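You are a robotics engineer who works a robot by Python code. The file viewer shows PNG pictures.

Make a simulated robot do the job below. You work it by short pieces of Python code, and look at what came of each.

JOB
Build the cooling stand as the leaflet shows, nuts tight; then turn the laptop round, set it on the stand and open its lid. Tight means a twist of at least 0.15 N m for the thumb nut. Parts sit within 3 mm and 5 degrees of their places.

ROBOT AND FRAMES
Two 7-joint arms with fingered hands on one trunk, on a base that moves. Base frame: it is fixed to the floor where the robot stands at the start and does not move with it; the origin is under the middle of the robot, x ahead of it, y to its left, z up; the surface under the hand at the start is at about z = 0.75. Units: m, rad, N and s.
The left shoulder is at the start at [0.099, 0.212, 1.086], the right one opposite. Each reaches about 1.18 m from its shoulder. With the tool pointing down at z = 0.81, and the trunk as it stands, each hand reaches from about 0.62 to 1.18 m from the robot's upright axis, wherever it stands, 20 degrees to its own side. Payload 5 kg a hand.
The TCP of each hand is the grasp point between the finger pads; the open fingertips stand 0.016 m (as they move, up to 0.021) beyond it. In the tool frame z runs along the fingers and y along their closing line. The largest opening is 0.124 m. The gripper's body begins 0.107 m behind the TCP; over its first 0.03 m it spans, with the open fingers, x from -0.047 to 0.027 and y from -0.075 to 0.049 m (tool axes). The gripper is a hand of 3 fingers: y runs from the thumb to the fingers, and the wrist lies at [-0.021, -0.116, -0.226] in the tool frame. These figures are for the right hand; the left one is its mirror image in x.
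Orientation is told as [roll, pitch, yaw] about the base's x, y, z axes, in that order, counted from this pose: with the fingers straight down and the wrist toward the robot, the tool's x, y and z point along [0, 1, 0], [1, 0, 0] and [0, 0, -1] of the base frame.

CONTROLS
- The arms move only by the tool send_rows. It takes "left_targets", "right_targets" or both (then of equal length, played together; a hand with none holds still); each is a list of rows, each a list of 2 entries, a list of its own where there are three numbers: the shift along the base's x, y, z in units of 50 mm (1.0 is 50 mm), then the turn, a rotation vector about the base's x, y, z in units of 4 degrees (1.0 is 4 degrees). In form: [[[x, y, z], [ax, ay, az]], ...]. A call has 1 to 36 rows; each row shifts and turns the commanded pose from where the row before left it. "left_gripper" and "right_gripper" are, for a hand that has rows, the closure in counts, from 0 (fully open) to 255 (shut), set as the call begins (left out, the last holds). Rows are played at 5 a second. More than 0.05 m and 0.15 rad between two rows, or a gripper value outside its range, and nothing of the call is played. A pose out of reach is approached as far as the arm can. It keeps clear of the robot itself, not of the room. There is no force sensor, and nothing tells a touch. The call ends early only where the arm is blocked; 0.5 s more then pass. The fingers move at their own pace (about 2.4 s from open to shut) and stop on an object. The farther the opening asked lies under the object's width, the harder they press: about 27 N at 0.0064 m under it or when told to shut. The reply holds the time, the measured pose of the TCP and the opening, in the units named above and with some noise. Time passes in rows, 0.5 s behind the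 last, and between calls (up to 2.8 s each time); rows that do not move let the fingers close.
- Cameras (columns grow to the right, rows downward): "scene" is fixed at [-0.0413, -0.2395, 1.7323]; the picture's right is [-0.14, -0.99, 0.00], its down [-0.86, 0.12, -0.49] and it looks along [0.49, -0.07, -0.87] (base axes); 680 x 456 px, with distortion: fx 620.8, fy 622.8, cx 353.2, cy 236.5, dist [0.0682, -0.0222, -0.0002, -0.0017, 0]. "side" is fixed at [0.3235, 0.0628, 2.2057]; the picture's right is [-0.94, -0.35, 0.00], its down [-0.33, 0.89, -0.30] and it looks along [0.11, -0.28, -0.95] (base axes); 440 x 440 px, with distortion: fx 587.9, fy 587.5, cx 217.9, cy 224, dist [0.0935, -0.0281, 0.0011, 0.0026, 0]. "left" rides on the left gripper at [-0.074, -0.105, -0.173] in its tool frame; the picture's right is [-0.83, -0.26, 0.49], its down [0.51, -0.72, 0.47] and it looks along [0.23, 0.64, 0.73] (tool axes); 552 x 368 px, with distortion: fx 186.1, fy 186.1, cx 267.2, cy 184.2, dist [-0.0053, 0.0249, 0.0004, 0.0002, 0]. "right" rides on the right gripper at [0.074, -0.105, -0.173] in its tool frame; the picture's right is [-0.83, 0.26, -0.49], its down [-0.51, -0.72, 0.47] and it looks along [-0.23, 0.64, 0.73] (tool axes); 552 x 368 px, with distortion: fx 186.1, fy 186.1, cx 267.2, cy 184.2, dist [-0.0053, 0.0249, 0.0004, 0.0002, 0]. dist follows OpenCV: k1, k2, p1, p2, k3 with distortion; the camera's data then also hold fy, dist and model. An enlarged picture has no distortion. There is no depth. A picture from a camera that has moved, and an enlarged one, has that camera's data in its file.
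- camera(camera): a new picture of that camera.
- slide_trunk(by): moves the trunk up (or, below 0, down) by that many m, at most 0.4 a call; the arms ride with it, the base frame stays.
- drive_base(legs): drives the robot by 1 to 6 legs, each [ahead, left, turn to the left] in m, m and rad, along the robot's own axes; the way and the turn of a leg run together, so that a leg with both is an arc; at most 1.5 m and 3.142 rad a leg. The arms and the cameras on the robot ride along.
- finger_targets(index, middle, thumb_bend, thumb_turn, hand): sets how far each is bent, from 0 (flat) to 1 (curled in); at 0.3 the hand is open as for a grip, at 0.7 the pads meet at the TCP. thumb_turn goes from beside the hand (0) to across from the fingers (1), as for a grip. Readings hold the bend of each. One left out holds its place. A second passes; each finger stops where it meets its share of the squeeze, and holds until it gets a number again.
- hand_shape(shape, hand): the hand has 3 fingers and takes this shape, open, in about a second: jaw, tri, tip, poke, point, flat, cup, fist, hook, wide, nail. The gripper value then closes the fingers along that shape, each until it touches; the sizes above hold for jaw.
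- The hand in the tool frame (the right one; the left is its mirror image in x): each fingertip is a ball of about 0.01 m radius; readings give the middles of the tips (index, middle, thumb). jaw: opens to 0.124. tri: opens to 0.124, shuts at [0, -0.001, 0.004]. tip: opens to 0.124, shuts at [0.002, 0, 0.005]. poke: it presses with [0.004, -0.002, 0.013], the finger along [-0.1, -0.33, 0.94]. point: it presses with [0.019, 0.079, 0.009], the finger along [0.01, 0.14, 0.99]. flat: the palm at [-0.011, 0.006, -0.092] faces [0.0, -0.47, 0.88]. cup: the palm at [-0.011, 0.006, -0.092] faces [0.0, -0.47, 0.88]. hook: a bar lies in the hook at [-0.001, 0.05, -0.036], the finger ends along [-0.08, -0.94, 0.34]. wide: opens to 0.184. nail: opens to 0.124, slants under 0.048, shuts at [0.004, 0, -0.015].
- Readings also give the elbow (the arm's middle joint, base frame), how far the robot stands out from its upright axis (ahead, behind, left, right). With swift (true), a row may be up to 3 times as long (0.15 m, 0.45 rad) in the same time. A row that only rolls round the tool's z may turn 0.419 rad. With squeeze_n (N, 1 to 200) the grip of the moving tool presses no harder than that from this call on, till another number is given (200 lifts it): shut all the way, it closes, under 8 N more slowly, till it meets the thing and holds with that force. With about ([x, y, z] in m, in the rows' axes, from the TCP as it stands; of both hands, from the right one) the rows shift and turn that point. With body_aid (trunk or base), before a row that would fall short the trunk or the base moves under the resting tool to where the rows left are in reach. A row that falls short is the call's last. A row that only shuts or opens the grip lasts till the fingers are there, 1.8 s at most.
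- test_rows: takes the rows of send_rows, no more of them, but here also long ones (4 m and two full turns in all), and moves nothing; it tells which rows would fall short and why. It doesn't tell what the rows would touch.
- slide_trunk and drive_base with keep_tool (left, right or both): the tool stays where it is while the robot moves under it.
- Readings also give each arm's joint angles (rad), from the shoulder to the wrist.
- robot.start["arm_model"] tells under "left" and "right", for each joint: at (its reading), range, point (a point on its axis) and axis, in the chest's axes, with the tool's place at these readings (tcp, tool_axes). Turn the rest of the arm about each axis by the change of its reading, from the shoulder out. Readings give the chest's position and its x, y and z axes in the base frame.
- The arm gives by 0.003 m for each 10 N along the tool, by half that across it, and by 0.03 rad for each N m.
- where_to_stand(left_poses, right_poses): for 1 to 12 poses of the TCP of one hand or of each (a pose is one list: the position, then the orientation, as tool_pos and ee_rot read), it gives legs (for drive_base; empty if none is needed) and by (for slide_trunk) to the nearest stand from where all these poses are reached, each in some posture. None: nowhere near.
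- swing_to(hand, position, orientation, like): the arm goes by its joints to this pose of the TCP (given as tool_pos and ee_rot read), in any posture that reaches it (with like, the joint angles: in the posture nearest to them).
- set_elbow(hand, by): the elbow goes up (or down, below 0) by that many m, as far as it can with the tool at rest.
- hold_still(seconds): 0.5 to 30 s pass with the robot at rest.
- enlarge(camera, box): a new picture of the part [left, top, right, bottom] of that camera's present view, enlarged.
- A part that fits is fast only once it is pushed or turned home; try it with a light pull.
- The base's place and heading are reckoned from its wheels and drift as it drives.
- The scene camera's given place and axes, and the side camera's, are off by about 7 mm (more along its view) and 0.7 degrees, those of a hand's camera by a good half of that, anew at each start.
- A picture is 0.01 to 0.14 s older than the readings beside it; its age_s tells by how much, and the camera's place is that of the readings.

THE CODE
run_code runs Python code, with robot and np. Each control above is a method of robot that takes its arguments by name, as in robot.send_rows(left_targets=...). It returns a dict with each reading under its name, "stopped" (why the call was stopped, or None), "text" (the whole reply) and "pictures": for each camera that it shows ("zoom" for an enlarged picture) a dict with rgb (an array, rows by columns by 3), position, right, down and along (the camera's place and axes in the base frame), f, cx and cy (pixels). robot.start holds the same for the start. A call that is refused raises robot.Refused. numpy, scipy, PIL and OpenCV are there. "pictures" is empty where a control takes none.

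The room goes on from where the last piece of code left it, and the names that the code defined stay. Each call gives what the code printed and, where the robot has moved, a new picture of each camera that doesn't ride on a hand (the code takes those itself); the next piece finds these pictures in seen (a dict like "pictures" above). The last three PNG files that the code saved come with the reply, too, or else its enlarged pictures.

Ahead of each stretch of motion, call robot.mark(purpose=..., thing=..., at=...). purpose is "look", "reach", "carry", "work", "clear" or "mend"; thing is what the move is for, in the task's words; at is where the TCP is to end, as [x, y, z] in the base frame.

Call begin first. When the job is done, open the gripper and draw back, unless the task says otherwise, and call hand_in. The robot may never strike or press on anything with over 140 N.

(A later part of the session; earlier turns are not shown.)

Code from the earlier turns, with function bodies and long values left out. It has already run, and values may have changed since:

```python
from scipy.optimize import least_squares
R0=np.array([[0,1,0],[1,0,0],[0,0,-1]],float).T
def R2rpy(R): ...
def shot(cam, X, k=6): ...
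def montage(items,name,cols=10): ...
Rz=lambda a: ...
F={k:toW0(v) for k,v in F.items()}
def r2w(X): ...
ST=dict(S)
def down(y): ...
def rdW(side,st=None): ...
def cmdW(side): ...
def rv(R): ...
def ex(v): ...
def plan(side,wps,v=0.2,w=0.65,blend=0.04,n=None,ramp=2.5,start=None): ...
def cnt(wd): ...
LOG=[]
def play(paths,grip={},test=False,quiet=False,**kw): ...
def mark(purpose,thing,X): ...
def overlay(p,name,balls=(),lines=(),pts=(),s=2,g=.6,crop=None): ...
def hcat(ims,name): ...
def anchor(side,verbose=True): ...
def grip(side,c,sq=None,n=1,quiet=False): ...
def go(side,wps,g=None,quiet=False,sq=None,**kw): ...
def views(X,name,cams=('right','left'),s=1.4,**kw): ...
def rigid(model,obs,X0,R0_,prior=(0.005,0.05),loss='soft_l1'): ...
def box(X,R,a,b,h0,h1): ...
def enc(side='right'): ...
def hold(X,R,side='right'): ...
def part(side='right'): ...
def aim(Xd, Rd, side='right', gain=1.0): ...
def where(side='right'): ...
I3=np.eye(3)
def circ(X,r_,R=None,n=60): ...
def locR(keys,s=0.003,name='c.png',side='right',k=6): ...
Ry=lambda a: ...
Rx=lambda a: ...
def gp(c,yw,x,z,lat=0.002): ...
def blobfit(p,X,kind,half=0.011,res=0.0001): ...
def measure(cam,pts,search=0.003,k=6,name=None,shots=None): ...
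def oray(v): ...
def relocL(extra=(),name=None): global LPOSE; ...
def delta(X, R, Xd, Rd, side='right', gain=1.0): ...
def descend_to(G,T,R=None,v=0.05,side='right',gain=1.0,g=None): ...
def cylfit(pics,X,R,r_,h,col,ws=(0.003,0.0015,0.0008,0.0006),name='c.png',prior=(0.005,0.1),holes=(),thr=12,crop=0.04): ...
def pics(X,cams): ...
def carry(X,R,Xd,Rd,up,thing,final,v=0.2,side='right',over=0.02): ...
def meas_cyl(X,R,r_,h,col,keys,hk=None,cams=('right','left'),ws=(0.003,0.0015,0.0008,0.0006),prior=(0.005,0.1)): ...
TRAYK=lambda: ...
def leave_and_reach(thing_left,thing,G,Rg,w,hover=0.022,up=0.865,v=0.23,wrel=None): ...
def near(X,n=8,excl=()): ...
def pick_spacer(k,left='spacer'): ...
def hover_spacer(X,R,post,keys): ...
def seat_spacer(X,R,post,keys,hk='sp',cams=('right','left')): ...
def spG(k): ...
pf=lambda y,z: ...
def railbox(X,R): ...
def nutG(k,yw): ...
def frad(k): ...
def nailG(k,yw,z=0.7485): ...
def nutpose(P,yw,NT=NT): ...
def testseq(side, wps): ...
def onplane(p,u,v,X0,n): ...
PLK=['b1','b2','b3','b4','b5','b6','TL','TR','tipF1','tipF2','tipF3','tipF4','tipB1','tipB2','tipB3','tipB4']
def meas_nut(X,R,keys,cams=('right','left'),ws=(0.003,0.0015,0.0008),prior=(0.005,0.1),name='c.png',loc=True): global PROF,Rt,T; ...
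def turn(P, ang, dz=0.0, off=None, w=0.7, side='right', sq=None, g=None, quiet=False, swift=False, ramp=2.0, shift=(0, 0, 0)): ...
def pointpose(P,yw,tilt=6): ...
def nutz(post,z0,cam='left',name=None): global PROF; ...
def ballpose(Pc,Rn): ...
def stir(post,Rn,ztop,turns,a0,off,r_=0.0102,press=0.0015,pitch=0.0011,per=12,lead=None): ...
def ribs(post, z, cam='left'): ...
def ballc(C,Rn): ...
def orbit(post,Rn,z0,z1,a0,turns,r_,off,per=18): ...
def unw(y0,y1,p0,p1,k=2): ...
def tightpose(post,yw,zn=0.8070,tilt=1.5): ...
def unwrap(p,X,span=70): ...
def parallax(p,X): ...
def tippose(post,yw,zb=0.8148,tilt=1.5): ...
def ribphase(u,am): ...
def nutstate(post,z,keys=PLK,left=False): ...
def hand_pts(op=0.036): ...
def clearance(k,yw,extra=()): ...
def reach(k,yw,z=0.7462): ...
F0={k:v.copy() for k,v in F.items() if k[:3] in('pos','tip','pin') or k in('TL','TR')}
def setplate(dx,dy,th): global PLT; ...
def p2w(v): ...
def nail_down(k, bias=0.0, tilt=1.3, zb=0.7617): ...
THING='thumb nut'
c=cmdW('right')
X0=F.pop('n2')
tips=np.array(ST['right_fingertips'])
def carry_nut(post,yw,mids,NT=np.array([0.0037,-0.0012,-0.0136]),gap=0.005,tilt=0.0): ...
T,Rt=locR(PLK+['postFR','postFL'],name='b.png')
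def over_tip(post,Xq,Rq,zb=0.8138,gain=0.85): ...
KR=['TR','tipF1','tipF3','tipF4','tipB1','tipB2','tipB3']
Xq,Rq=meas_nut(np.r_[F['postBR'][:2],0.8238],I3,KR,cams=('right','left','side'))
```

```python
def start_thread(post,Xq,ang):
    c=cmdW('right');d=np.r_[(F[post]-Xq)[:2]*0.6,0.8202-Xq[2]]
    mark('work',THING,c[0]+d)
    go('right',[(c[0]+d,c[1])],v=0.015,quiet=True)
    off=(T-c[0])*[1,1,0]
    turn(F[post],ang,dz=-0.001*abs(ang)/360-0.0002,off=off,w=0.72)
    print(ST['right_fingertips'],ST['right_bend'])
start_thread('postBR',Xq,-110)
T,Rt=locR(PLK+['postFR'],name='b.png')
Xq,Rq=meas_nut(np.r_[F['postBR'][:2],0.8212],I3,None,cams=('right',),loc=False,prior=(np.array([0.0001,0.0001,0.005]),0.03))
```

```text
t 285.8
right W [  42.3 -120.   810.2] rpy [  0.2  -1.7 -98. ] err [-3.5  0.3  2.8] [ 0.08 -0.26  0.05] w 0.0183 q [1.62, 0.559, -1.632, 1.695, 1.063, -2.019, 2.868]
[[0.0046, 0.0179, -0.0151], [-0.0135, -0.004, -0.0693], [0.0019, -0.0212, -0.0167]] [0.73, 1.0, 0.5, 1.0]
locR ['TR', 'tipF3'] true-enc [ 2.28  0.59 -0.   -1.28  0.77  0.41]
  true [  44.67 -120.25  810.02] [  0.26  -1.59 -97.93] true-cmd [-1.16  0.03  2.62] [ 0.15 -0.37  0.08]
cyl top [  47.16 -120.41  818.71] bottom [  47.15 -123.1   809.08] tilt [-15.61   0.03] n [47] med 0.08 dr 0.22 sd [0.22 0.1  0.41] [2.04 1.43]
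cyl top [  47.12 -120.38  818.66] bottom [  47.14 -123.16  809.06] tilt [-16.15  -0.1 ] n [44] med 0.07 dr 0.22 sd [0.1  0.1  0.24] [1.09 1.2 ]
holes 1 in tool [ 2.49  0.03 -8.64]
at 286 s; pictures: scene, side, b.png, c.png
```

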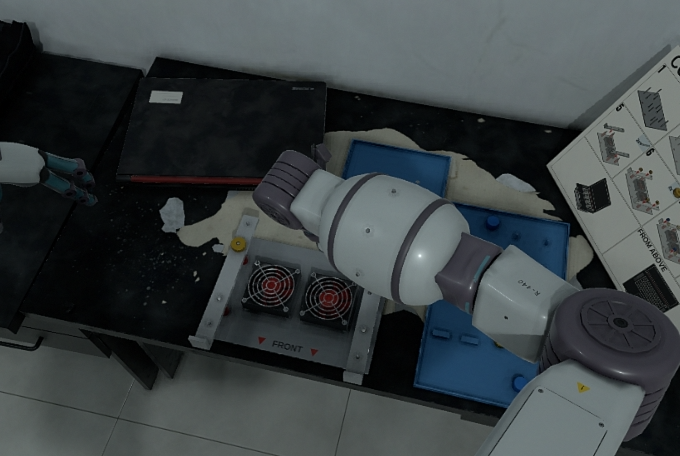

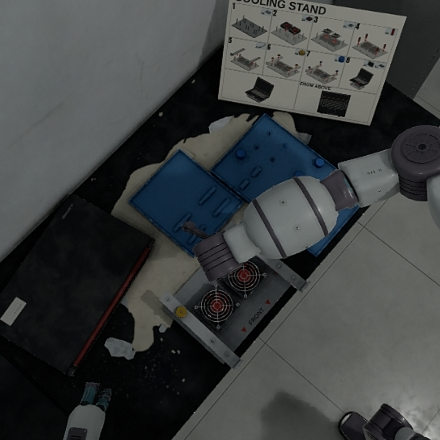

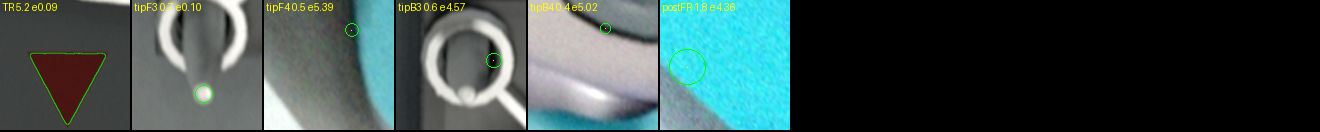

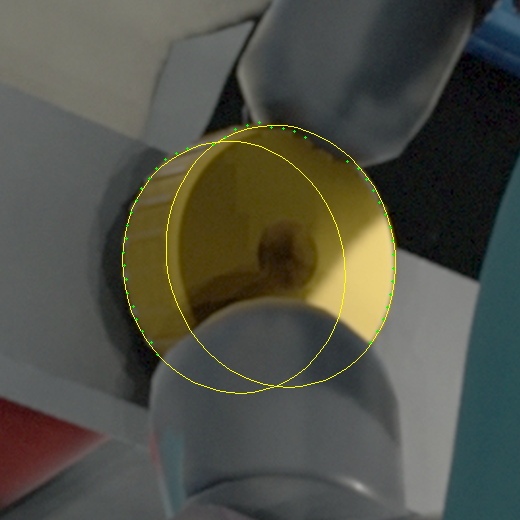

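```python
T,Rt=locR(['TR','tipF3','n3','n4','c1','c2','c3','c4'],name='b.png')
Xq,Rq=meas_nut(T+Rt@np.array([0.0037,-0.0008,-0.0134]),I3,None,cams=('right',),loc=False,prior=(0.002,0.03))
relocL()
views(np.r_[F['postBR'][:2],0.816],'a.png',cams=('right','left'),k=5,s=1.5,lines=[circ(np.r_[F['postBR'][:2],z],0.0125) for z in(0.8212,0.8112)])
```

```text
locR ['TR', 'tipF3', 'n3', 'n4'] true-enc [ 2.44  0.64  0.1  -1.29  0.9   0.84]
  true [  44.83 -120.19  810.12] [  0.25  -1.59 -97.91] true-cmd [-1.    0.08  2.73] [ 0.15 -0.36  0.1 ]
cyl top [  48.84 -118.38  821.73] bottom [  48.86 -121.25  812.16] tilt [-16.71  -0.15] n [46] med 0.09 dr -0.01 sd [0.65 0.83 1.33] [2.13 1.48]
cyl top [  48.8  -118.21  821.93] bottom [  49.05 -121.16  812.38] tilt [-17.18  -1.52] n [42] med 0.06 dr 0.01 sd [0.54 0.69 1.13] [1.18 2.1 ]
holes 1 in tool [  3.71  -2.18 -11.86]
left [-0.3   0.21  0.02  0.04  0.18 -0.07] {'b1': 0.02, 'b2': 0.03, 'b3': 0.06, 'b4': 0.06, 'b6': 0.09, 'TR': 0.01}
at 286 s; pictures: b.png, c.png, a.png
```

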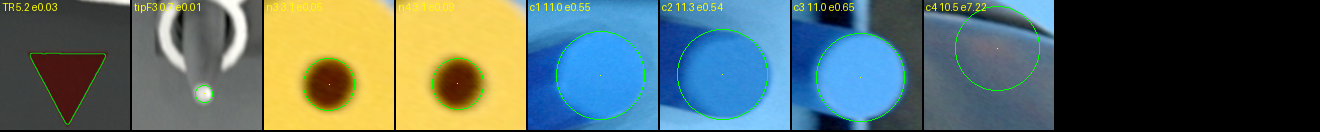

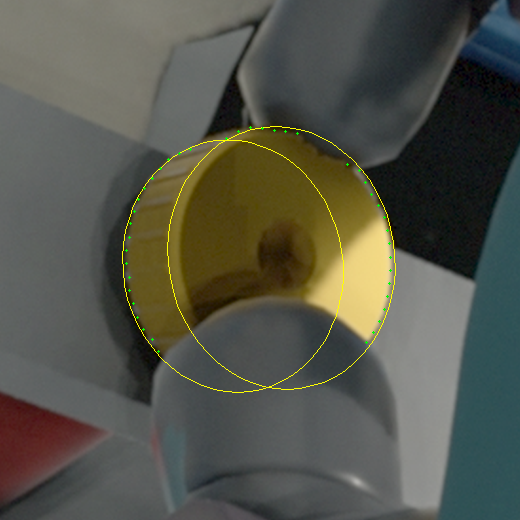

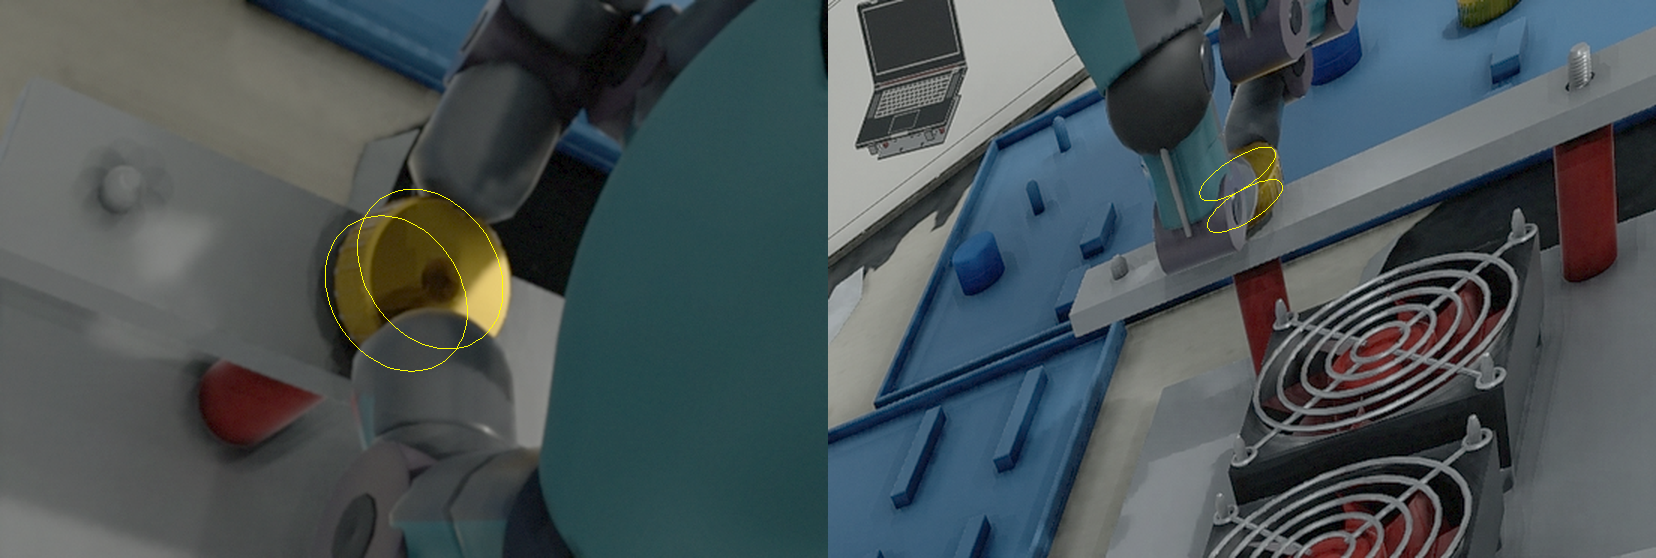

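```python
Xq2,Rq2=meas_nut(Xq,Rq,None,cams=('right','left'),loc=False,prior=(0.003,0.2),name=None)
pp=pics(Xq2-[0,0,0.005],('right','left'))
ims=[]
for p_ in pp:
    L=[circ(Xq2,0.0117,Rq2),circ(Xq2,0.0033,Rq2),circ(Xq2-0.0092*Rq2[:,2],0.0125,Rq2),[F['postBR'],F['postBR']-[0,0,0.01]]]
    ims.append(overlay(p_,None,lines=L,s=4 if p_['cam']=='right' else 10,crop=(Xq2-[0,0,0.005],420),g=.5))
hcat(ims,'a.png')
tips=np.array(ST['right_fingertips']);print((T+tips@Rt.T)*1000)
for l in LOG[-3:]:
    st=l[1];print(rdW('right',st)[0]*1000,r2w(l[0]['right'][0])*1000,st['right_fingertips'],st['right_grip_width'])
```

```text
cyl top [  48.71 -118.18  822.09] bottom [  49.38 -120.57  812.4 ] tilt [-13.85  -3.95] n [47, 41] med 0.15 dr 0.00 sd [0.08 0.15 0.12] [0.95 1.01]
cyl top [  48.65 -118.2   822.28] bottom [  49.51 -120.43  812.57] tilt [-12.9   -5.07] n [45, 41] med 0.11 dr 0.06 sd [0.05 0.08 0.09] [0.74 0.68]
holes 2 in tool [  3.56  -2.16 -12.21]
[[  46.9171 -138.1235  825.7321]
 [  31.9707 -112.4278  879.2223]
 [  49.6203  -98.9942  826.2337]]
[  50.4176 -125.7445  810.5508] [  52.781  -124.7871  811.6077] [[0.0046, 0.0179, -0.0151], [-0.0135, -0.004, -0.0693], [0.0042, -0.0222, -0.0178]] 0.0193
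[  49.5799 -124.3489  810.4485] [  52.8745 -124.7402  807.8982] [[0.0046, 0.0179, -0.0151], [-0.0135, -0.004, -0.0693], [0.0034, -0.0201, -0.017]] 0.019
[  42.3155 -120.0048  810.2325] [  45.8315 -120.2708  807.3927] [[0.0046, 0.0179, -0.0151], [-0.0135, -0.004, -0.0693], [0.0019, -0.0212, -0.0167]] 0.0183
at 286 s; pictures: a.png
```

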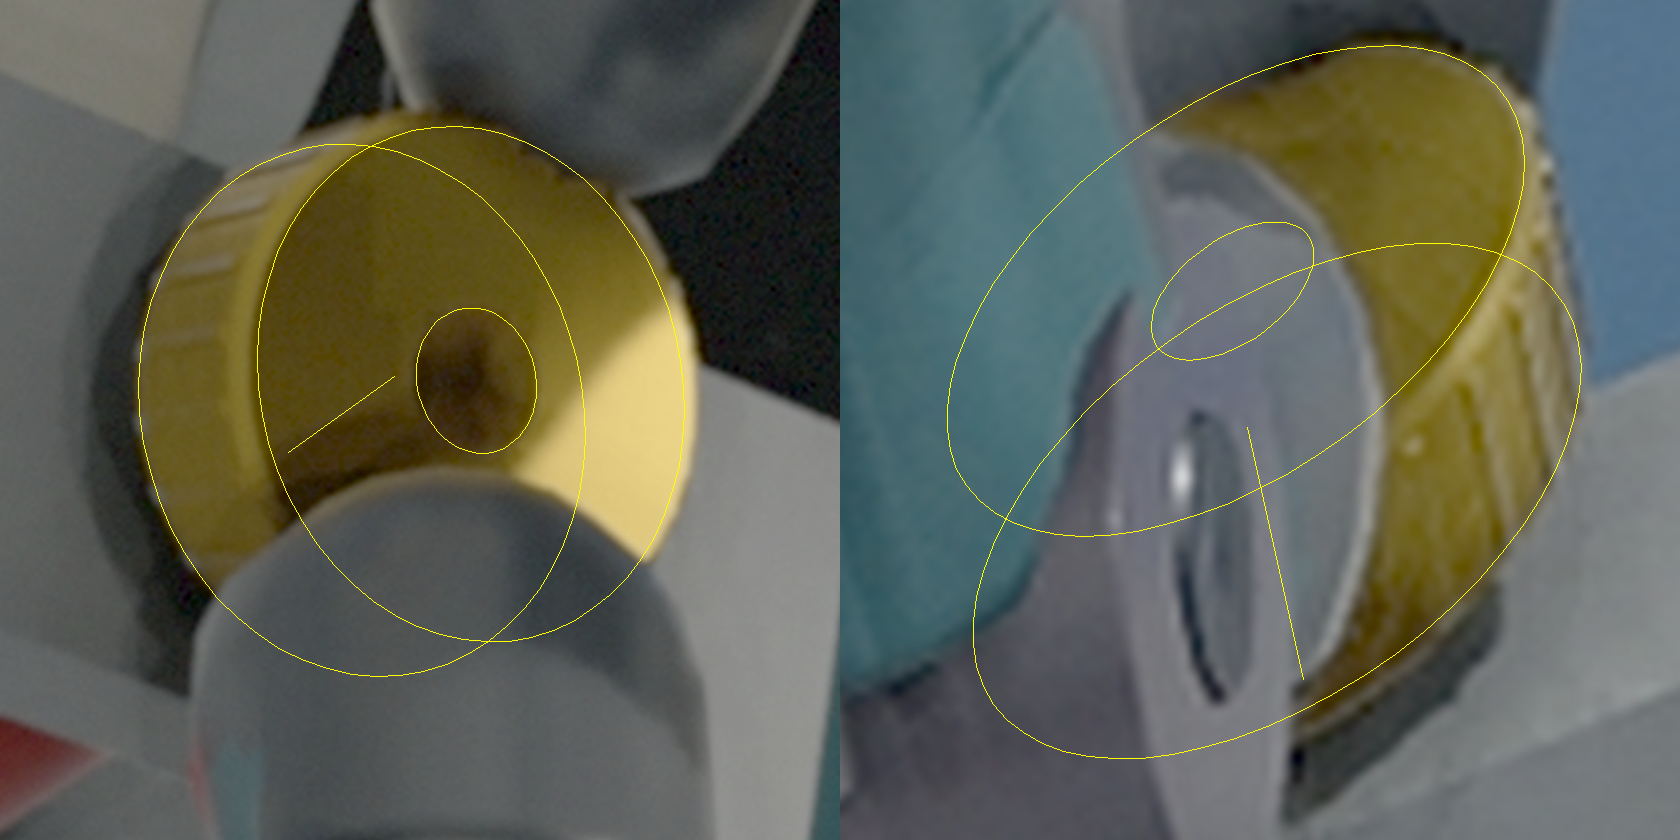

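```python
mark('mend',THING,cmdW('right')[0])
grip('right',cnt(0.033))
KR2=['TR','tipF3','n3','n4','c1','c2','c3']
Xq,Rq=meas_nut(Xq2,ex(rv(Rq2)*0.5),KR2,cams=('right','left'),prior=(0.003,0.2))
tips=np.array(ST['right_fingertips']);print((T+tips@Rt.T)*1000)
```

```text
t 287.3
right W [  42.1 -120.6  808.7] rpy [ -0.   -1.6 -98. ] err [-3.7 -0.3  1.3] [ 0.16 -0.1   0.04] w 0.0339 q [1.618, 0.559, -1.634, 1.693, 1.063, -2.018, 2.866]
[[0.0041, 0.0257, -0.0146], [-0.0128, -0.0049, -0.0584], [0.0032, -0.028, -0.0175]] [0.71, 0.93, 0.5, 1.0]
left [ 0.37 -0.13  0.2  -0.08 -0.23  0.15] {'b1': 0.03, 'b2': 0.04, 'b3': 0.04, 'b4': 0.07, 'b6': 0.07, 'TR': 0.02}
locR ['TR', 'n3', 'n4', 'c1'] true-enc [ 3.33 -0.37 -0.82 -2.57  0.84  1.37]
  true [  44.33 -120.73  806.73] [ -0.04  -1.78 -97.92] true-cmd [-1.5  -0.46 -0.66] [ 0.   -0.04  0.08]
cyl top [  49.76 -119.86  821.56] bottom [  49.7  -119.83  811.56] tilt [0.18 0.36] n [62, 43] med 0.08 dr 0.02 sd [0.06 0.08 0.07] [0.53 0.53]
cyl top [  49.81 -119.82  821.49] bottom [  49.64 -119.87  811.49] tilt [-0.28  0.97] n [62, 42] med 0.10 dr 0.00 sd [0.04 0.08 0.07] [0.51 0.5 ]
holes 2 in tool [  5.29  -1.2  -14.8 ]
[[  44.928  -146.2901  822.122 ]
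 [  32.6242 -112.3235  864.9624]
 [  51.4461  -92.9148  823.3515]]
at 287 s; pictures: scene, side, c.png
```

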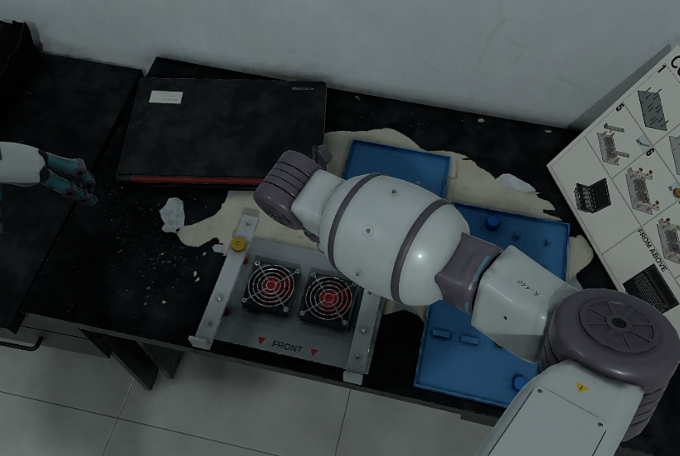

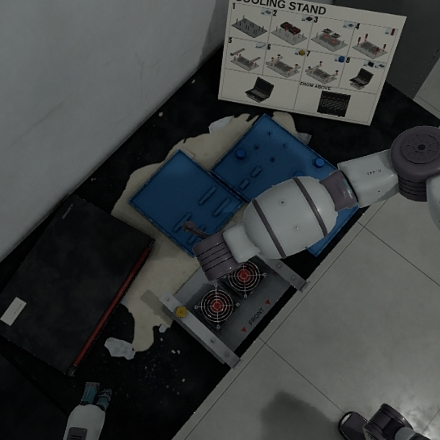

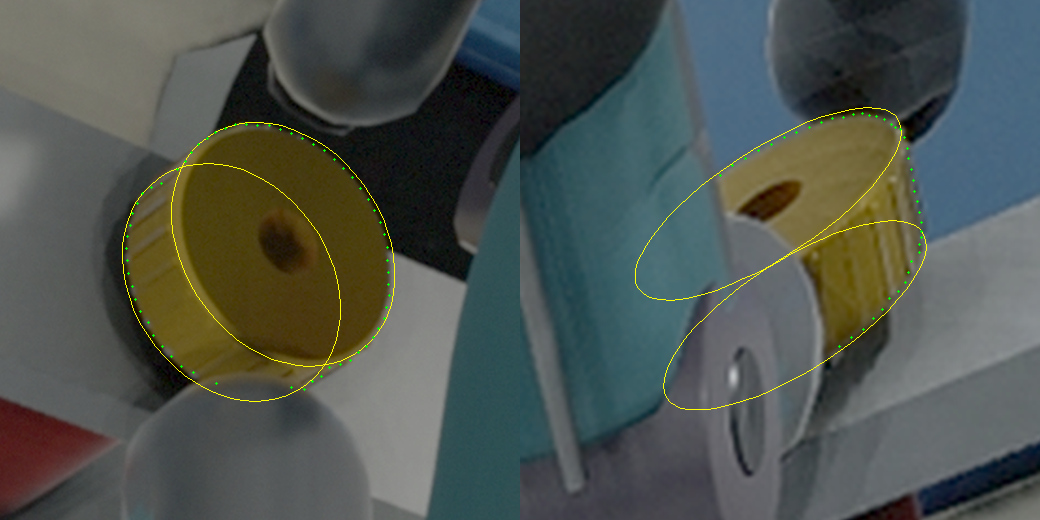

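```python
anchor('right')
P=F['postBR'];tips=np.array(ST['right_fingertips'])
mid=T+Rt@np.array([0.004,-0.0012,0]);sh=np.r_[(P-mid)[:2],0]
mark('mend',THING,cmdW('right')[0])
turn(np.r_[mid[:2],0],110,shift=sh+[0,0,0.0003],w=0.72,quiet=True)
T,Rt=locR(KR,name=None);tips=np.array(ST['right_fingertips']);print((T+tips@Rt.T)*1000,P)
```

```text
anchor right [  44.33 -120.73  806.73] [ -0.04  -1.78 -97.92] shift [-1.5  -0.46 -0.66] [ 0.   -0.04  0.08]
locR ['TR', 'tipF4', 'tipB1', 'tipB2', 'tipB3'] true-enc [ 0.34  0.2  -0.5  -0.07  0.22 -0.1 ]
  true [  52.36 -124.24  807.52] [ 0.05 -1.99 12.25] true-cmd [ 0.51 -0.16  0.49] [ 0.13 -0.18  0.17]
[[  76.0963 -114.9076  823.0098]
 [  49.2856 -138.6731  864.0352]
 [  24.7052 -126.7849  823.2783]] [ 0.0498 -0.1204  0.8163]
at 291 s; pictures: scene, side, 1717_zoom.png, 1718_zoom.png, 1719_zoom.png
```

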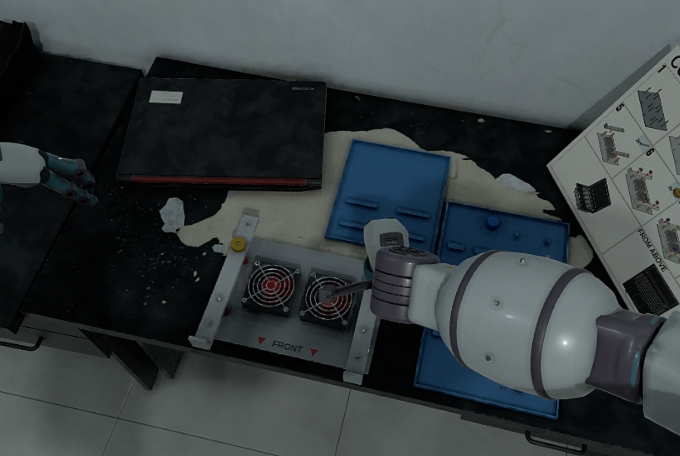

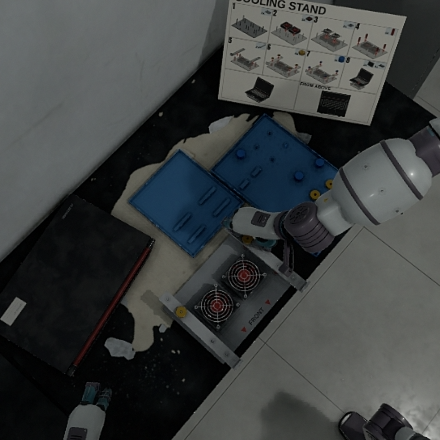

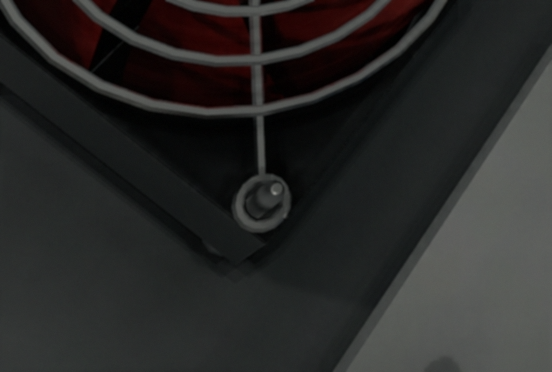

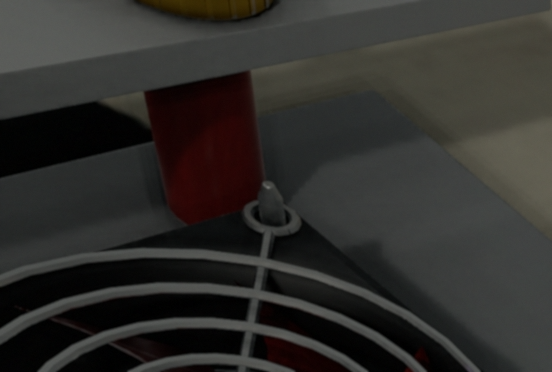

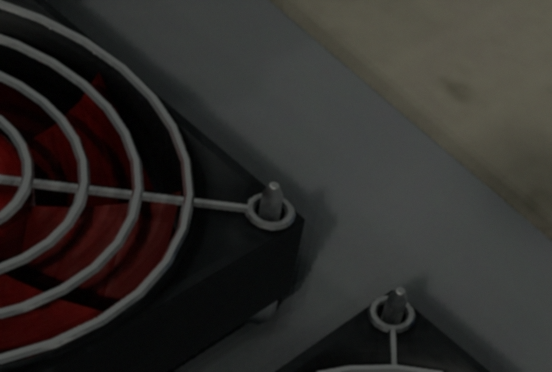

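```python
c=cmdW('right');d=np.array([-0.0005,0.0003,-0.002])
mark('work',THING,c[0]+d)
play({'right':[(c[0]+d*0.6,c[1])]+[(c[0]+d,c[1])]*5},grip={'right':255},squeeze_n=5)
Xq,Rq=meas_nut(np.r_[P[:2],0.8215],I3,KR,cams=('right','left','side'))
if np.degrees(np.linalg.norm(rv(Rq)[:2]))<3.5:
    off=(T-cmdW('right')[0])*[1,1,0]
    turn(P,-100,dz=-0.0007,off=off,w=0.72)
    Xq,Rq=meas_nut(np.r_[P[:2],0.8212],I3,KR2,cams=('right','left'),name='a.png')
```

```text
t 292.4
right W [  50.3 -124.8  806. ] rpy [ 0.2 -2.  12.2] err [-1.1 -1.1  0.9] [ 0.26 -0.16  0.15] w 0.0208 q [1.932, 0.906, -2.115, 2.021, 0.478, -0.822, 1.47]
left [-0.   -0.12 -0.2   0.1   0.07 -0.04] {'b1': 0.03, 'b2': 0.03, 'b3': 0.06, 'b4': 0.08, 'b6': 0.07, 'TR': 0.02}
locR ['TR', 'tipF3', 'tipB1', 'tipB2', 'tipB3'] true-enc [ 0.41  0.27 -0.15  0.43 -0.87 -1.51]
  true [  51.86 -124.57  805.1 ] [ 0.12 -2.   12.08] true-cmd [ 0.51 -0.78  0.07] [ 0.21 -0.18  0.  ]
cyl top [  50.03 -120.43  821.31] bottom [  50.03 -120.43  811.31] tilt [ 0.01 -0.  ] n [53, 58, 37] med 0.08 dr 0.01 sd [0.07 0.07 0.04] [0.31 0.37]
cyl top [  50.03 -120.42  821.33] bottom [  50.04 -120.4   811.33] tilt [ 0.09 -0.08] n [50, 59, 37] med 0.08 dr 0.01 sd [0.05 0.06 0.04] [0.28 0.35]
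holes 3 in tool [  4.47  -0.36 -16.24]
t 295.6
right W [  42.8 -121.6  805.7] rpy [  0.3  -1.6 -87.8] err [-2.1 -0.7  1.4] [ 0.16 -0.32  0.11] w 0.0185 q [1.658, 0.579, -1.705, 1.756, 0.993, -1.951, 2.749]
left [ 0.04 -0.29 -0.01  0.06 -0.03 -0.02] {'b1': 0.03, 'b2': 0.04, 'b3': 0.06, 'b4': 0.08, 'b6': 0.06, 'TR': 0.03}
locR ['TR', 'c1', 'c3'] true-enc [ 2.04 -0.5   0.05 -0.7   0.74  1.54]
  true [  44.97 -121.26  804.09] [  0.32  -1.57 -87.77] true-cmd [ 0.07 -0.35 -0.25] [ 0.23 -0.35  0.16]
cyl top [  49.89 -120.12  821.24] bottom [  49.72 -120.06  811.24] tilt [0.37 0.94] n [46, 28] med 0.08 dr 0.01 sd [0.07 0.12 0.13] [0.89 0.77]
cyl top [  49.9  -120.09  821.21] bottom [  49.76 -120.14  811.21] tilt [-0.29  0.8 ] n [46, 28] med 0.08 dr 0.01 sd [0.07 0.12 0.12] [0.97 0.76]
holes 1 in tool [  5.07  -0.51 -17.12]
at 296 s; pictures: scene, side, c.png, a.png
```

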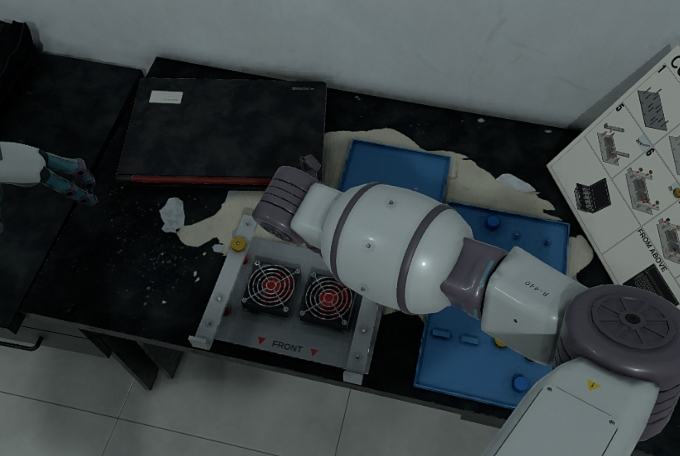

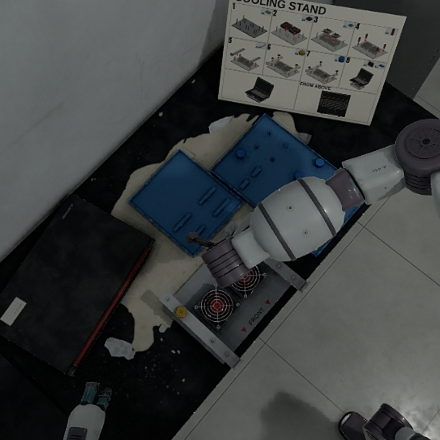

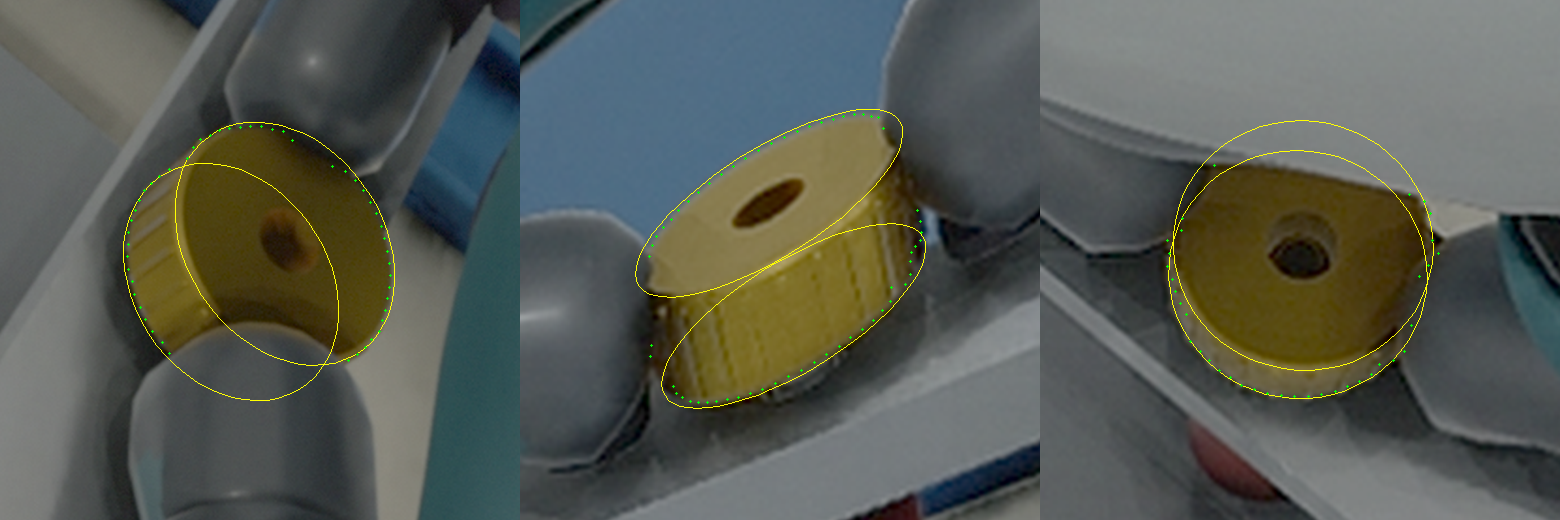

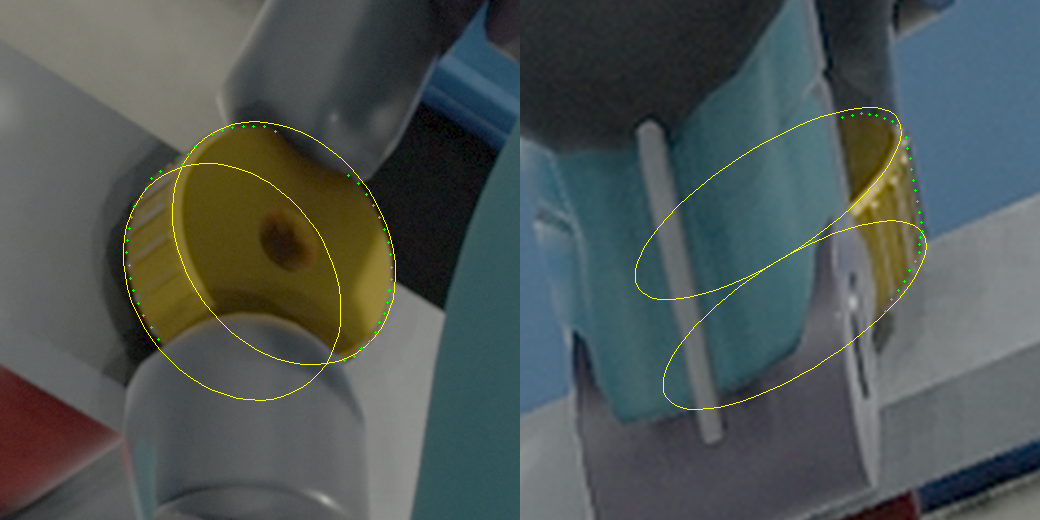

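```python
IB=np.array([0.009,0.071,0.004])
def to_roll(post,yw,zb=0.8186,tilt=2.0):
    anchor('right',False)
    c=cmdW('right');y0=np.degrees(R2rpy(c[1]))[2];y0+=360*round((yw-y0)/360)
    Rp=Rz(np.radians(yw))@Ry(np.radians(-tilt))@R0;a=np.radians(yw)
    S=ballc(np.r_[F[post][:2],zb]+0.0265*np.array([np.cos(a),np.sin(a),0]),Rp)
    mark('clear',THING,c[0]+[0,0,0.03])
    up=[c[0],c[0],c[0]+[0,0,0.004],c[0]+[0,0,0.016],c[0]+[0,0,0.028]]
    play({'right':[(p,c[1]) for p in up]},grip={'right':cnt(0.035)},quiet=True)
    mark('reach',THING,S)
    go('right',[(S+[0,0,0.022],Rp,0.008),(S+[0,0,0.002],Rp)],g=0,n=10)
    print(ST['right_fingertips'],ST['right_bend'])
    return Rp,a
Rp,a1=to_roll('postBR',-45)
relocL();T,Rt=locR(KR+KR2[2:]+['tipB4','postFR'],name='b.png');tips=np.array(ST['right_fingertips']);print((T+tips@Rt.T)*1000)
z=nutz('postBR',0.8212,name='c.png')
```

```text
t 300.4
right W [ 11.  -95.5 824.4] rpy [ -0.1  -2.4 -45.2] err [-0.9 -0.3  2.2] [-0.31 -0.23 -0.19] w 0.1178 q [1.826, 0.665, -1.951, 2.058, 0.719, -1.684, 2.328]
[[0.0009, 0.0663, 0.0051], [-0.0132, -0.004, -0.0569], [-0.0001, -0.072, 0.0017]] [0.32, 0.93, 0.3, 0.97]
left [ 0.07  0.24  0.07 -0.02 -0.01  0.01] {'b1': 0.02, 'b2': 0.03, 'b3': 0.06, 'b4': 0.08, 'b6': 0.09, 'TR': 0.01}
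locR ['TR', 'c1', 'tipB4'] true-enc [ 0.69  0.11 -0.2   0.27  1.74 -2.  ]
  true [ 13.1  -94.72 822.84] [ -0.12  -2.19 -45.23] true-cmd [1.16 0.53 0.72] [-0.22 -0.05 -0.23]
[[  60.5298 -141.2653  820.2818]
 [  -0.5354  -99.5507  879.5763]
 [ -37.6007  -43.7652  818.3904]]
cyl top [  50.07 -120.42  821.07] bottom [  50.07 -120.42  811.07] tilt [0.01 0.01] n [78] med 0.06 dr 0.01 sd [0.05 0.03 0.04] [0.06 0.06]
at 300 s; pictures: scene, side, b.png, c.png
```

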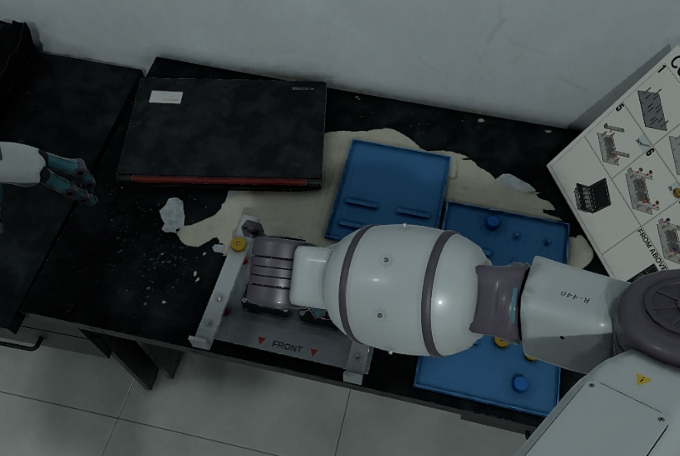

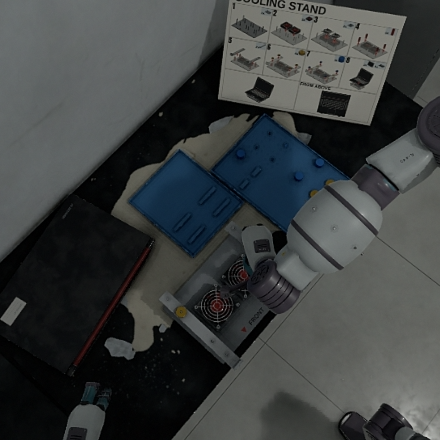

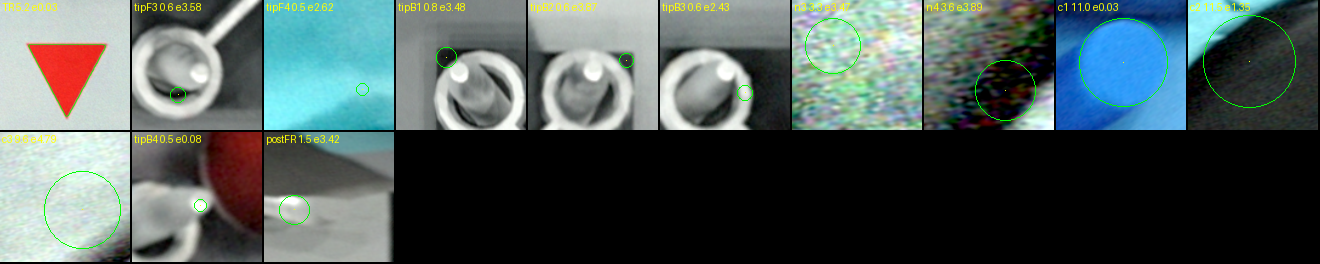

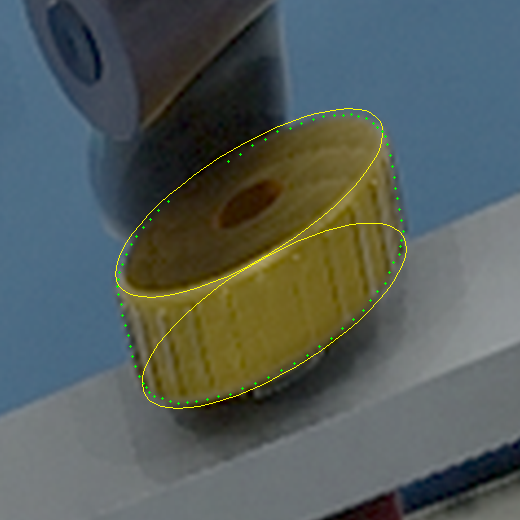

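```python
def roll(post,turns,zb=0.8186,r_=0.017,per=16,keys=None,cam='left',z0=None,reanchor=True):
    global IB,T,Rt
    tips=np.array(ST['right_fingertips'])
    B=T+Rt@tips[0];a0=np.arctan2(*(B-F[post])[1::-1])
    c=cmdW('right');off=np.r_[OFFXY,T[2]-c[0][2]]
    poses,a=orbit(post,c[1],zb,zb,a0,turns,r_,off,per=per)
    mark('work',THING,poses[-1][0])
    play({'right':poses},quiet=True)
    relocL();T,Rt=locR(keys,s=0.002,name=None);tips=np.array(ST['right_fingertips']);print('ball',((T+Rt@tips[0])*1000).round(1),tips[0],ST['right_bend'])
    return nutz(post,z0,cam=cam,name='c.png')
anchor('right');OFFXY=np.zeros(2)
IB=np.array([0.0009,0.0665,0.005])
KR3=['TR','c1','tipB4','tipB3','tipB2','tipB1','tipF3']
z=roll('postBR',3,keys=KR3,z0=z-0.002)
```

```text
anchor right [ 13.1  -94.72 822.84] [ -0.12  -2.19 -45.23] shift [1.16 0.53 0.72] [-0.22 -0.05 -0.23]
left [-0.03 -0.07  0.09 -0.38  0.17 -0.11] {'b1': 0.01, 'b2': 0.01, 'b3': 0.07, 'b4': 0.09, 'b6': 0.04, 'TR': 4.27}
locR ['tipB3'] true-enc [ 0.33 -0.58  0.27  0.01 -0.03 -0.07]
  true [  7.63 -90.71 820.83] [  0.05  -2.2  -45.02] true-cmd [-2.4  -1.85 -0.22] [ 0.11 -0.12  0.22]
ball [  58.5 -139.9  819.9] [0.0012 0.0706 0.0036] [0.3, 0.93, 0.3, 0.97]
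cyl top [  54.05 -120.42  819.27] bottom [  54.05 -120.42  809.27] tilt [0.01 0.  ] n [75] med 0.10 dr 0.01 sd [0.05 0.03 0.04] [0.06 0.06]
at 311 s; pictures: scene, side, c.png
```

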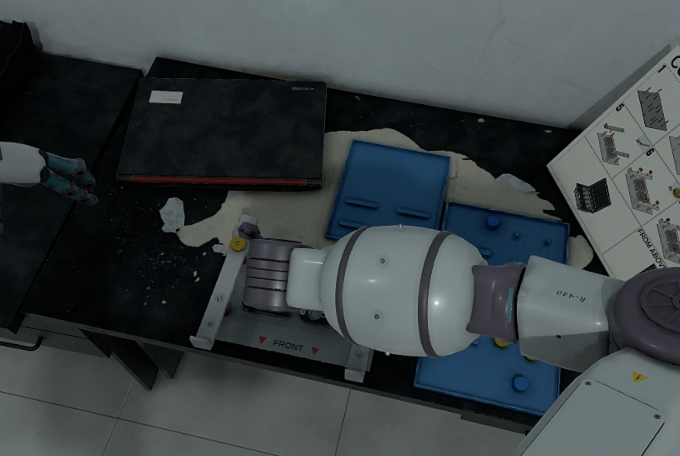

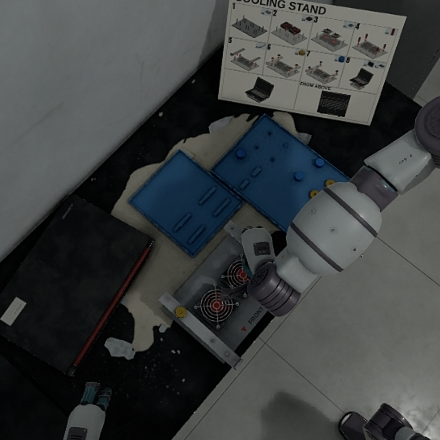

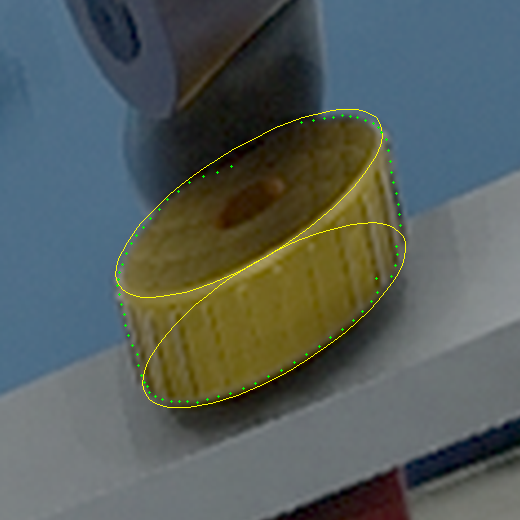

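```python
LK=['b1','b2','b3','b4','b6']
F0['nBL']=np.array([0.05,0.12,0.8167])
def locPlate(cams=('left','side','scene'),keys=('TL','TR','postFL','postFR','nBL'),ss=(0.006,0.002,0.001),name='b.png',init=None):
    x=np.array(PLT if init is None else init,float);sh={c:[] for c in cams}
    for s in ss:
        obs=[]
        for c_ in cams:
            pts={k:Rz(x[2])@F0[k]+[x[0],x[1],0] for k in keys if k in F0}
            try: m=measure(c_,pts,s,shots=sh[c_])
            except Exception as e: print('skip',c_,e);continue
            obs+=list(m.items())
        def res(x): return np.array([(Rz(x[2])@F0[k]+[x[0],x[1],0]-v['W'])[:2]*(0.6 if v['cam'] in('side','scene') else 1) for k,v in obs])
        best=None
        for i in range(len(obs)):
            for j in range(i):
                a,b=F0[obs[i][0]],F0[obs[j][0]]
                if np.linalg.norm((a-b)[:2])<0.05: continue
                A,B=obs[i][1]['W'],obs[j][1]['W'];th=np.arctan2(*(A-B)[1::-1])-np.arctan2(*(a-b)[1::-1]);th=(th+np.pi)%(2*np.pi)-np.pi
                t=(A+B)/2-Rz(th)@(a+b)/2;xx=np.array([t[0],t[1],th]);sc=np.exp(-(res(xx)**2).sum(1)/0.0004**2).sum()
                if best is None or sc>best[0]: best=(sc,xx)
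        x=least_squares(lambda x:res(x).ravel()/0.00015,best[1],loss='cauchy',x_scale=0.001).x
    e=np.linalg.norm(res(x),axis=1)*1000
    if name: montage([(v['cam'][:2]+' '+k+' e%.2f'%q,v['vis']) for (k,v),q in zip(obs,e)],name)
    print('plate',(x[:2]*1000).round(2),'deg %.2f'%np.degrees(x[2]),'inliers',[(v['cam'][:2],k,round(float(q),2)) for (k,v),q in zip(obs,e) if q<0.45])
    setplate(*x)
relocL();locPlate()
```

```text
left [ 0.04 -0.02 -0.07  0.    0.08  0.01] {'b1': 0.02, 'b2': 0.02, 'b3': 0.06, 'b4': 0.09, 'b6': 0.05}
code53:5: RuntimeWarning: invalid value encountered in log
  v=im.mean(2) if kind=='b' else np.log((im[...,0]+5)/(im[...,1]+5))
plate [ 2.39 -0.06] deg 0.61 inliers [('le', 'TR', 0.26), ('le', 'postFL', 0.34), ('le', 'nBL', 0.18), ('si', 'TL', 0.06), ('si', 'TR', 0.03), ('si', 'postFL', 0.02), ('si', 'nBL', 0.09), ('sc', 'TL', 0.05), ('sc', 'TR', 0.01), ('sc', 'postFL', 0.11), ('sc', 'nBL', 0.14)]
at 311 s; pictures: b.png
```

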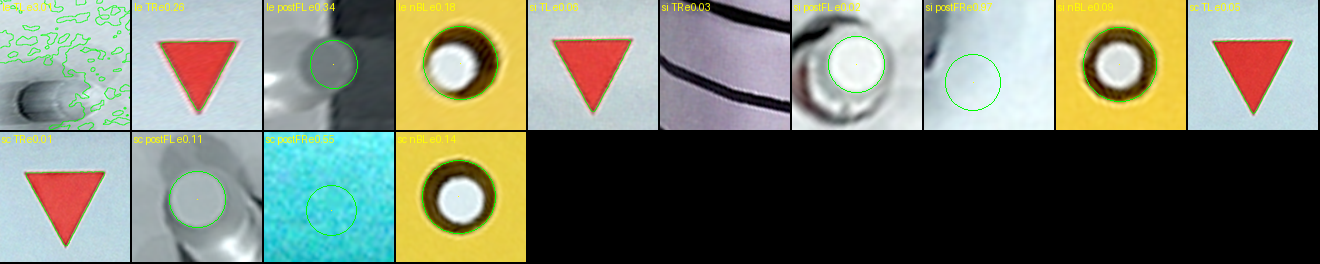

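```python
z=nutz('postBR',0.8195)
T,Rt=locR(KR3+['TL'],s=0.002,name=None)
IB=np.array([0.0011,0.0695,0.004])
def roll(post,turns,zb=0.8186,r_=0.0172,per=16,keys=None,cam='left',z0=None):
    global IB,T,Rt
    tips=np.array(ST['right_fingertips'])
    B=T+Rt@tips[0];a0=np.arctan2(*(B-F[post])[1::-1])
    c=cmdW('right');off=np.r_[OFFXY,T[2]-c[0][2]]
    poses,a=orbit(post,c[1],zb,zb,a0,turns,r_,off,per=per)
    mark('work',THING,poses[-1][0])
    play({'right':poses},quiet=True)
    relocL();locPlate(name=None,keys=PKEYS)
    T,Rt=locR(keys,s=0.002,name=None);tips=np.array(ST['right_fingertips']);print('ball',((T+Rt@tips[0])*1000).round(1),'post',(F[post]*1000).round(1),tips[0],ST['right_bend'])
    return nutz(post,z0,cam=cam,name='c.png')
PKEYS=('TL','TR','postFL','postFR','nBL')
z=roll('postBR',3,keys=KR3+['TL'],z0=z-0.002,zb=0.8183)
```

```text
cyl top [  53.82 -119.5   819.59] bottom [  53.81 -119.49  809.59] tilt [0.01 0.  ] n [76] med 0.08 dr -0.02 sd [0.05 0.03 0.04] [0.06 0.06]
locR ['TR', 'c1'] true-enc [ 2.46  0.07  0.17 -0.23 -0.54  0.28]
  true [  9.77 -90.06 820.72] [  0.06  -2.23 -45.  ] true-cmd [-0.26 -1.19 -0.33] [ 0.1  -0.15  0.24]
left [-0.07  0.13 -0.    0.02  0.08  0.05] {'b1': 0.02, 'b2': 0.03, 'b3': 0.05, 'b4': 0.06, 'b6': 0.08}
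plate [2.49 0.01] deg 0.66 inliers [('le', 'TR', 0.17), ('le', 'postFL', 0.28), ('le', 'nBL', 0.15), ('si', 'TL', 0.03), ('si', 'TR', 0.05), ('si', 'postFL', 0.02), ('si', 'nBL', 0.07), ('sc', 'TL', 0.11), ('sc', 'TR', 0.06), ('sc', 'postFL', 0.13), ('sc', 'postFR', 0.22), ('sc', 'nBL', 0.07)]
locR ['TR', 'c1', 'tipB4', 'tipB3', 'tipB1'] true-enc [ 1.4   0.64 -1.78 -0.47  1.01 -2.3 ]
  true [  8.83 -87.43 819.47] [ -0.14  -2.09 -45.15] true-cmd [-0.78 -0.33 -0.5 ] [0.06 0.08 0.08]
ball [  59.6 -138.1  819.2] post [  54.  -119.4  816.3] [0.0003 0.0717 0.0029] [0.3, 0.93, 0.3, 0.97]
cyl top [  53.8  -119.38  817.85] bottom [  53.8  -119.38  807.85] tilt [0.01 0.01] n [80] med 0.07 dr -0.07 sd [0.05 0.03 0.04] [0.06 0.06]
at 322 s; pictures: scene, side, c.png
```

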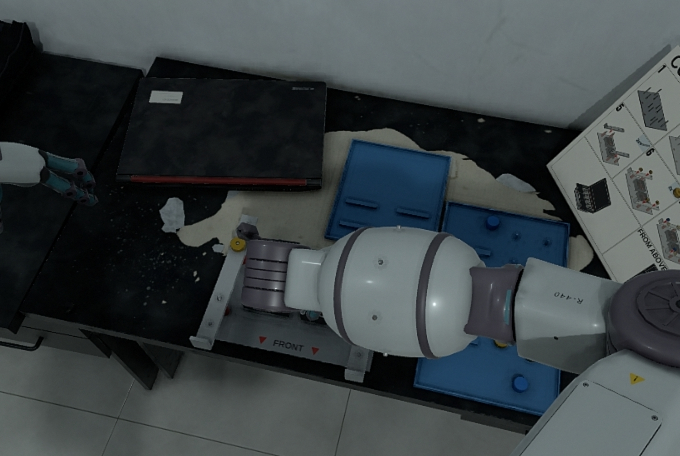

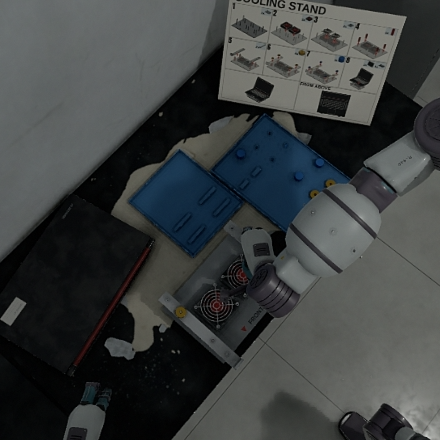

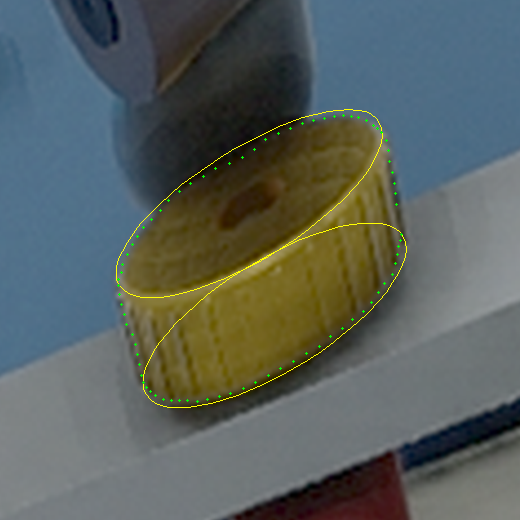

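```python
z=roll('postBR',3,keys=KR3+['TL'],z0=z-0.001,zb=0.8178)
q=shot('left',np.r_[F['postBR'][:2],0.8166],6);zh,zt=parallax(q,np.r_[F['postBR'][:2],0.8167]);print(zh,zt,(zh-zt)*1000)
```

```text
left [ 0.06  0.07 -0.05  0.02  0.03  0.04] {'b1': 0.02, 'b2': 0.03, 'b3': 0.06, 'b4': 0.07, 'b6': 0.07}
plate [3.08 0.25] deg 0.96 inliers [('le', 'TR', 0.15), ('le', 'postFL', 0.23), ('le', 'nBL', 0.27), ('si', 'TL', 0.05), ('si', 'TR', 0.03), ('si', 'postFL', 0.04), ('si', 'nBL', 0.11), ('sc', 'TL', 0.06), ('sc', 'TR', 0.05), ('sc', 'postFL', 0.11), ('sc', 'nBL', 0.09)]
locR ['TR', 'c1', 'tipB4'] true-enc [ 2.34 -0.03 -0.11 -0.85 -0.41 -2.35]
  true [  8.49 -88.19 818.39] [ -0.1   -2.14 -45.15] true-cmd [-0.68 -0.99 -1.25] [0.05 0.03 0.08]
ball [  58.5 -138.8  818.6] post [  55.2 -118.9  816.3] [-0.0002  0.0711  0.0024] [0.3, 0.93, 0.3, 0.97]
cyl top [  55.26 -118.86  816.89] bottom [  55.26 -118.86  806.89] tilt [ 0.01 -0.  ] n [72] med 0.08 dr -0.04 sd [0.05 0.03 0.05] [0.06 0.06]
0.8167603491658392 0.816268177581237 0.4921715846021302
at 333 s; pictures: scene, side, c.png
```

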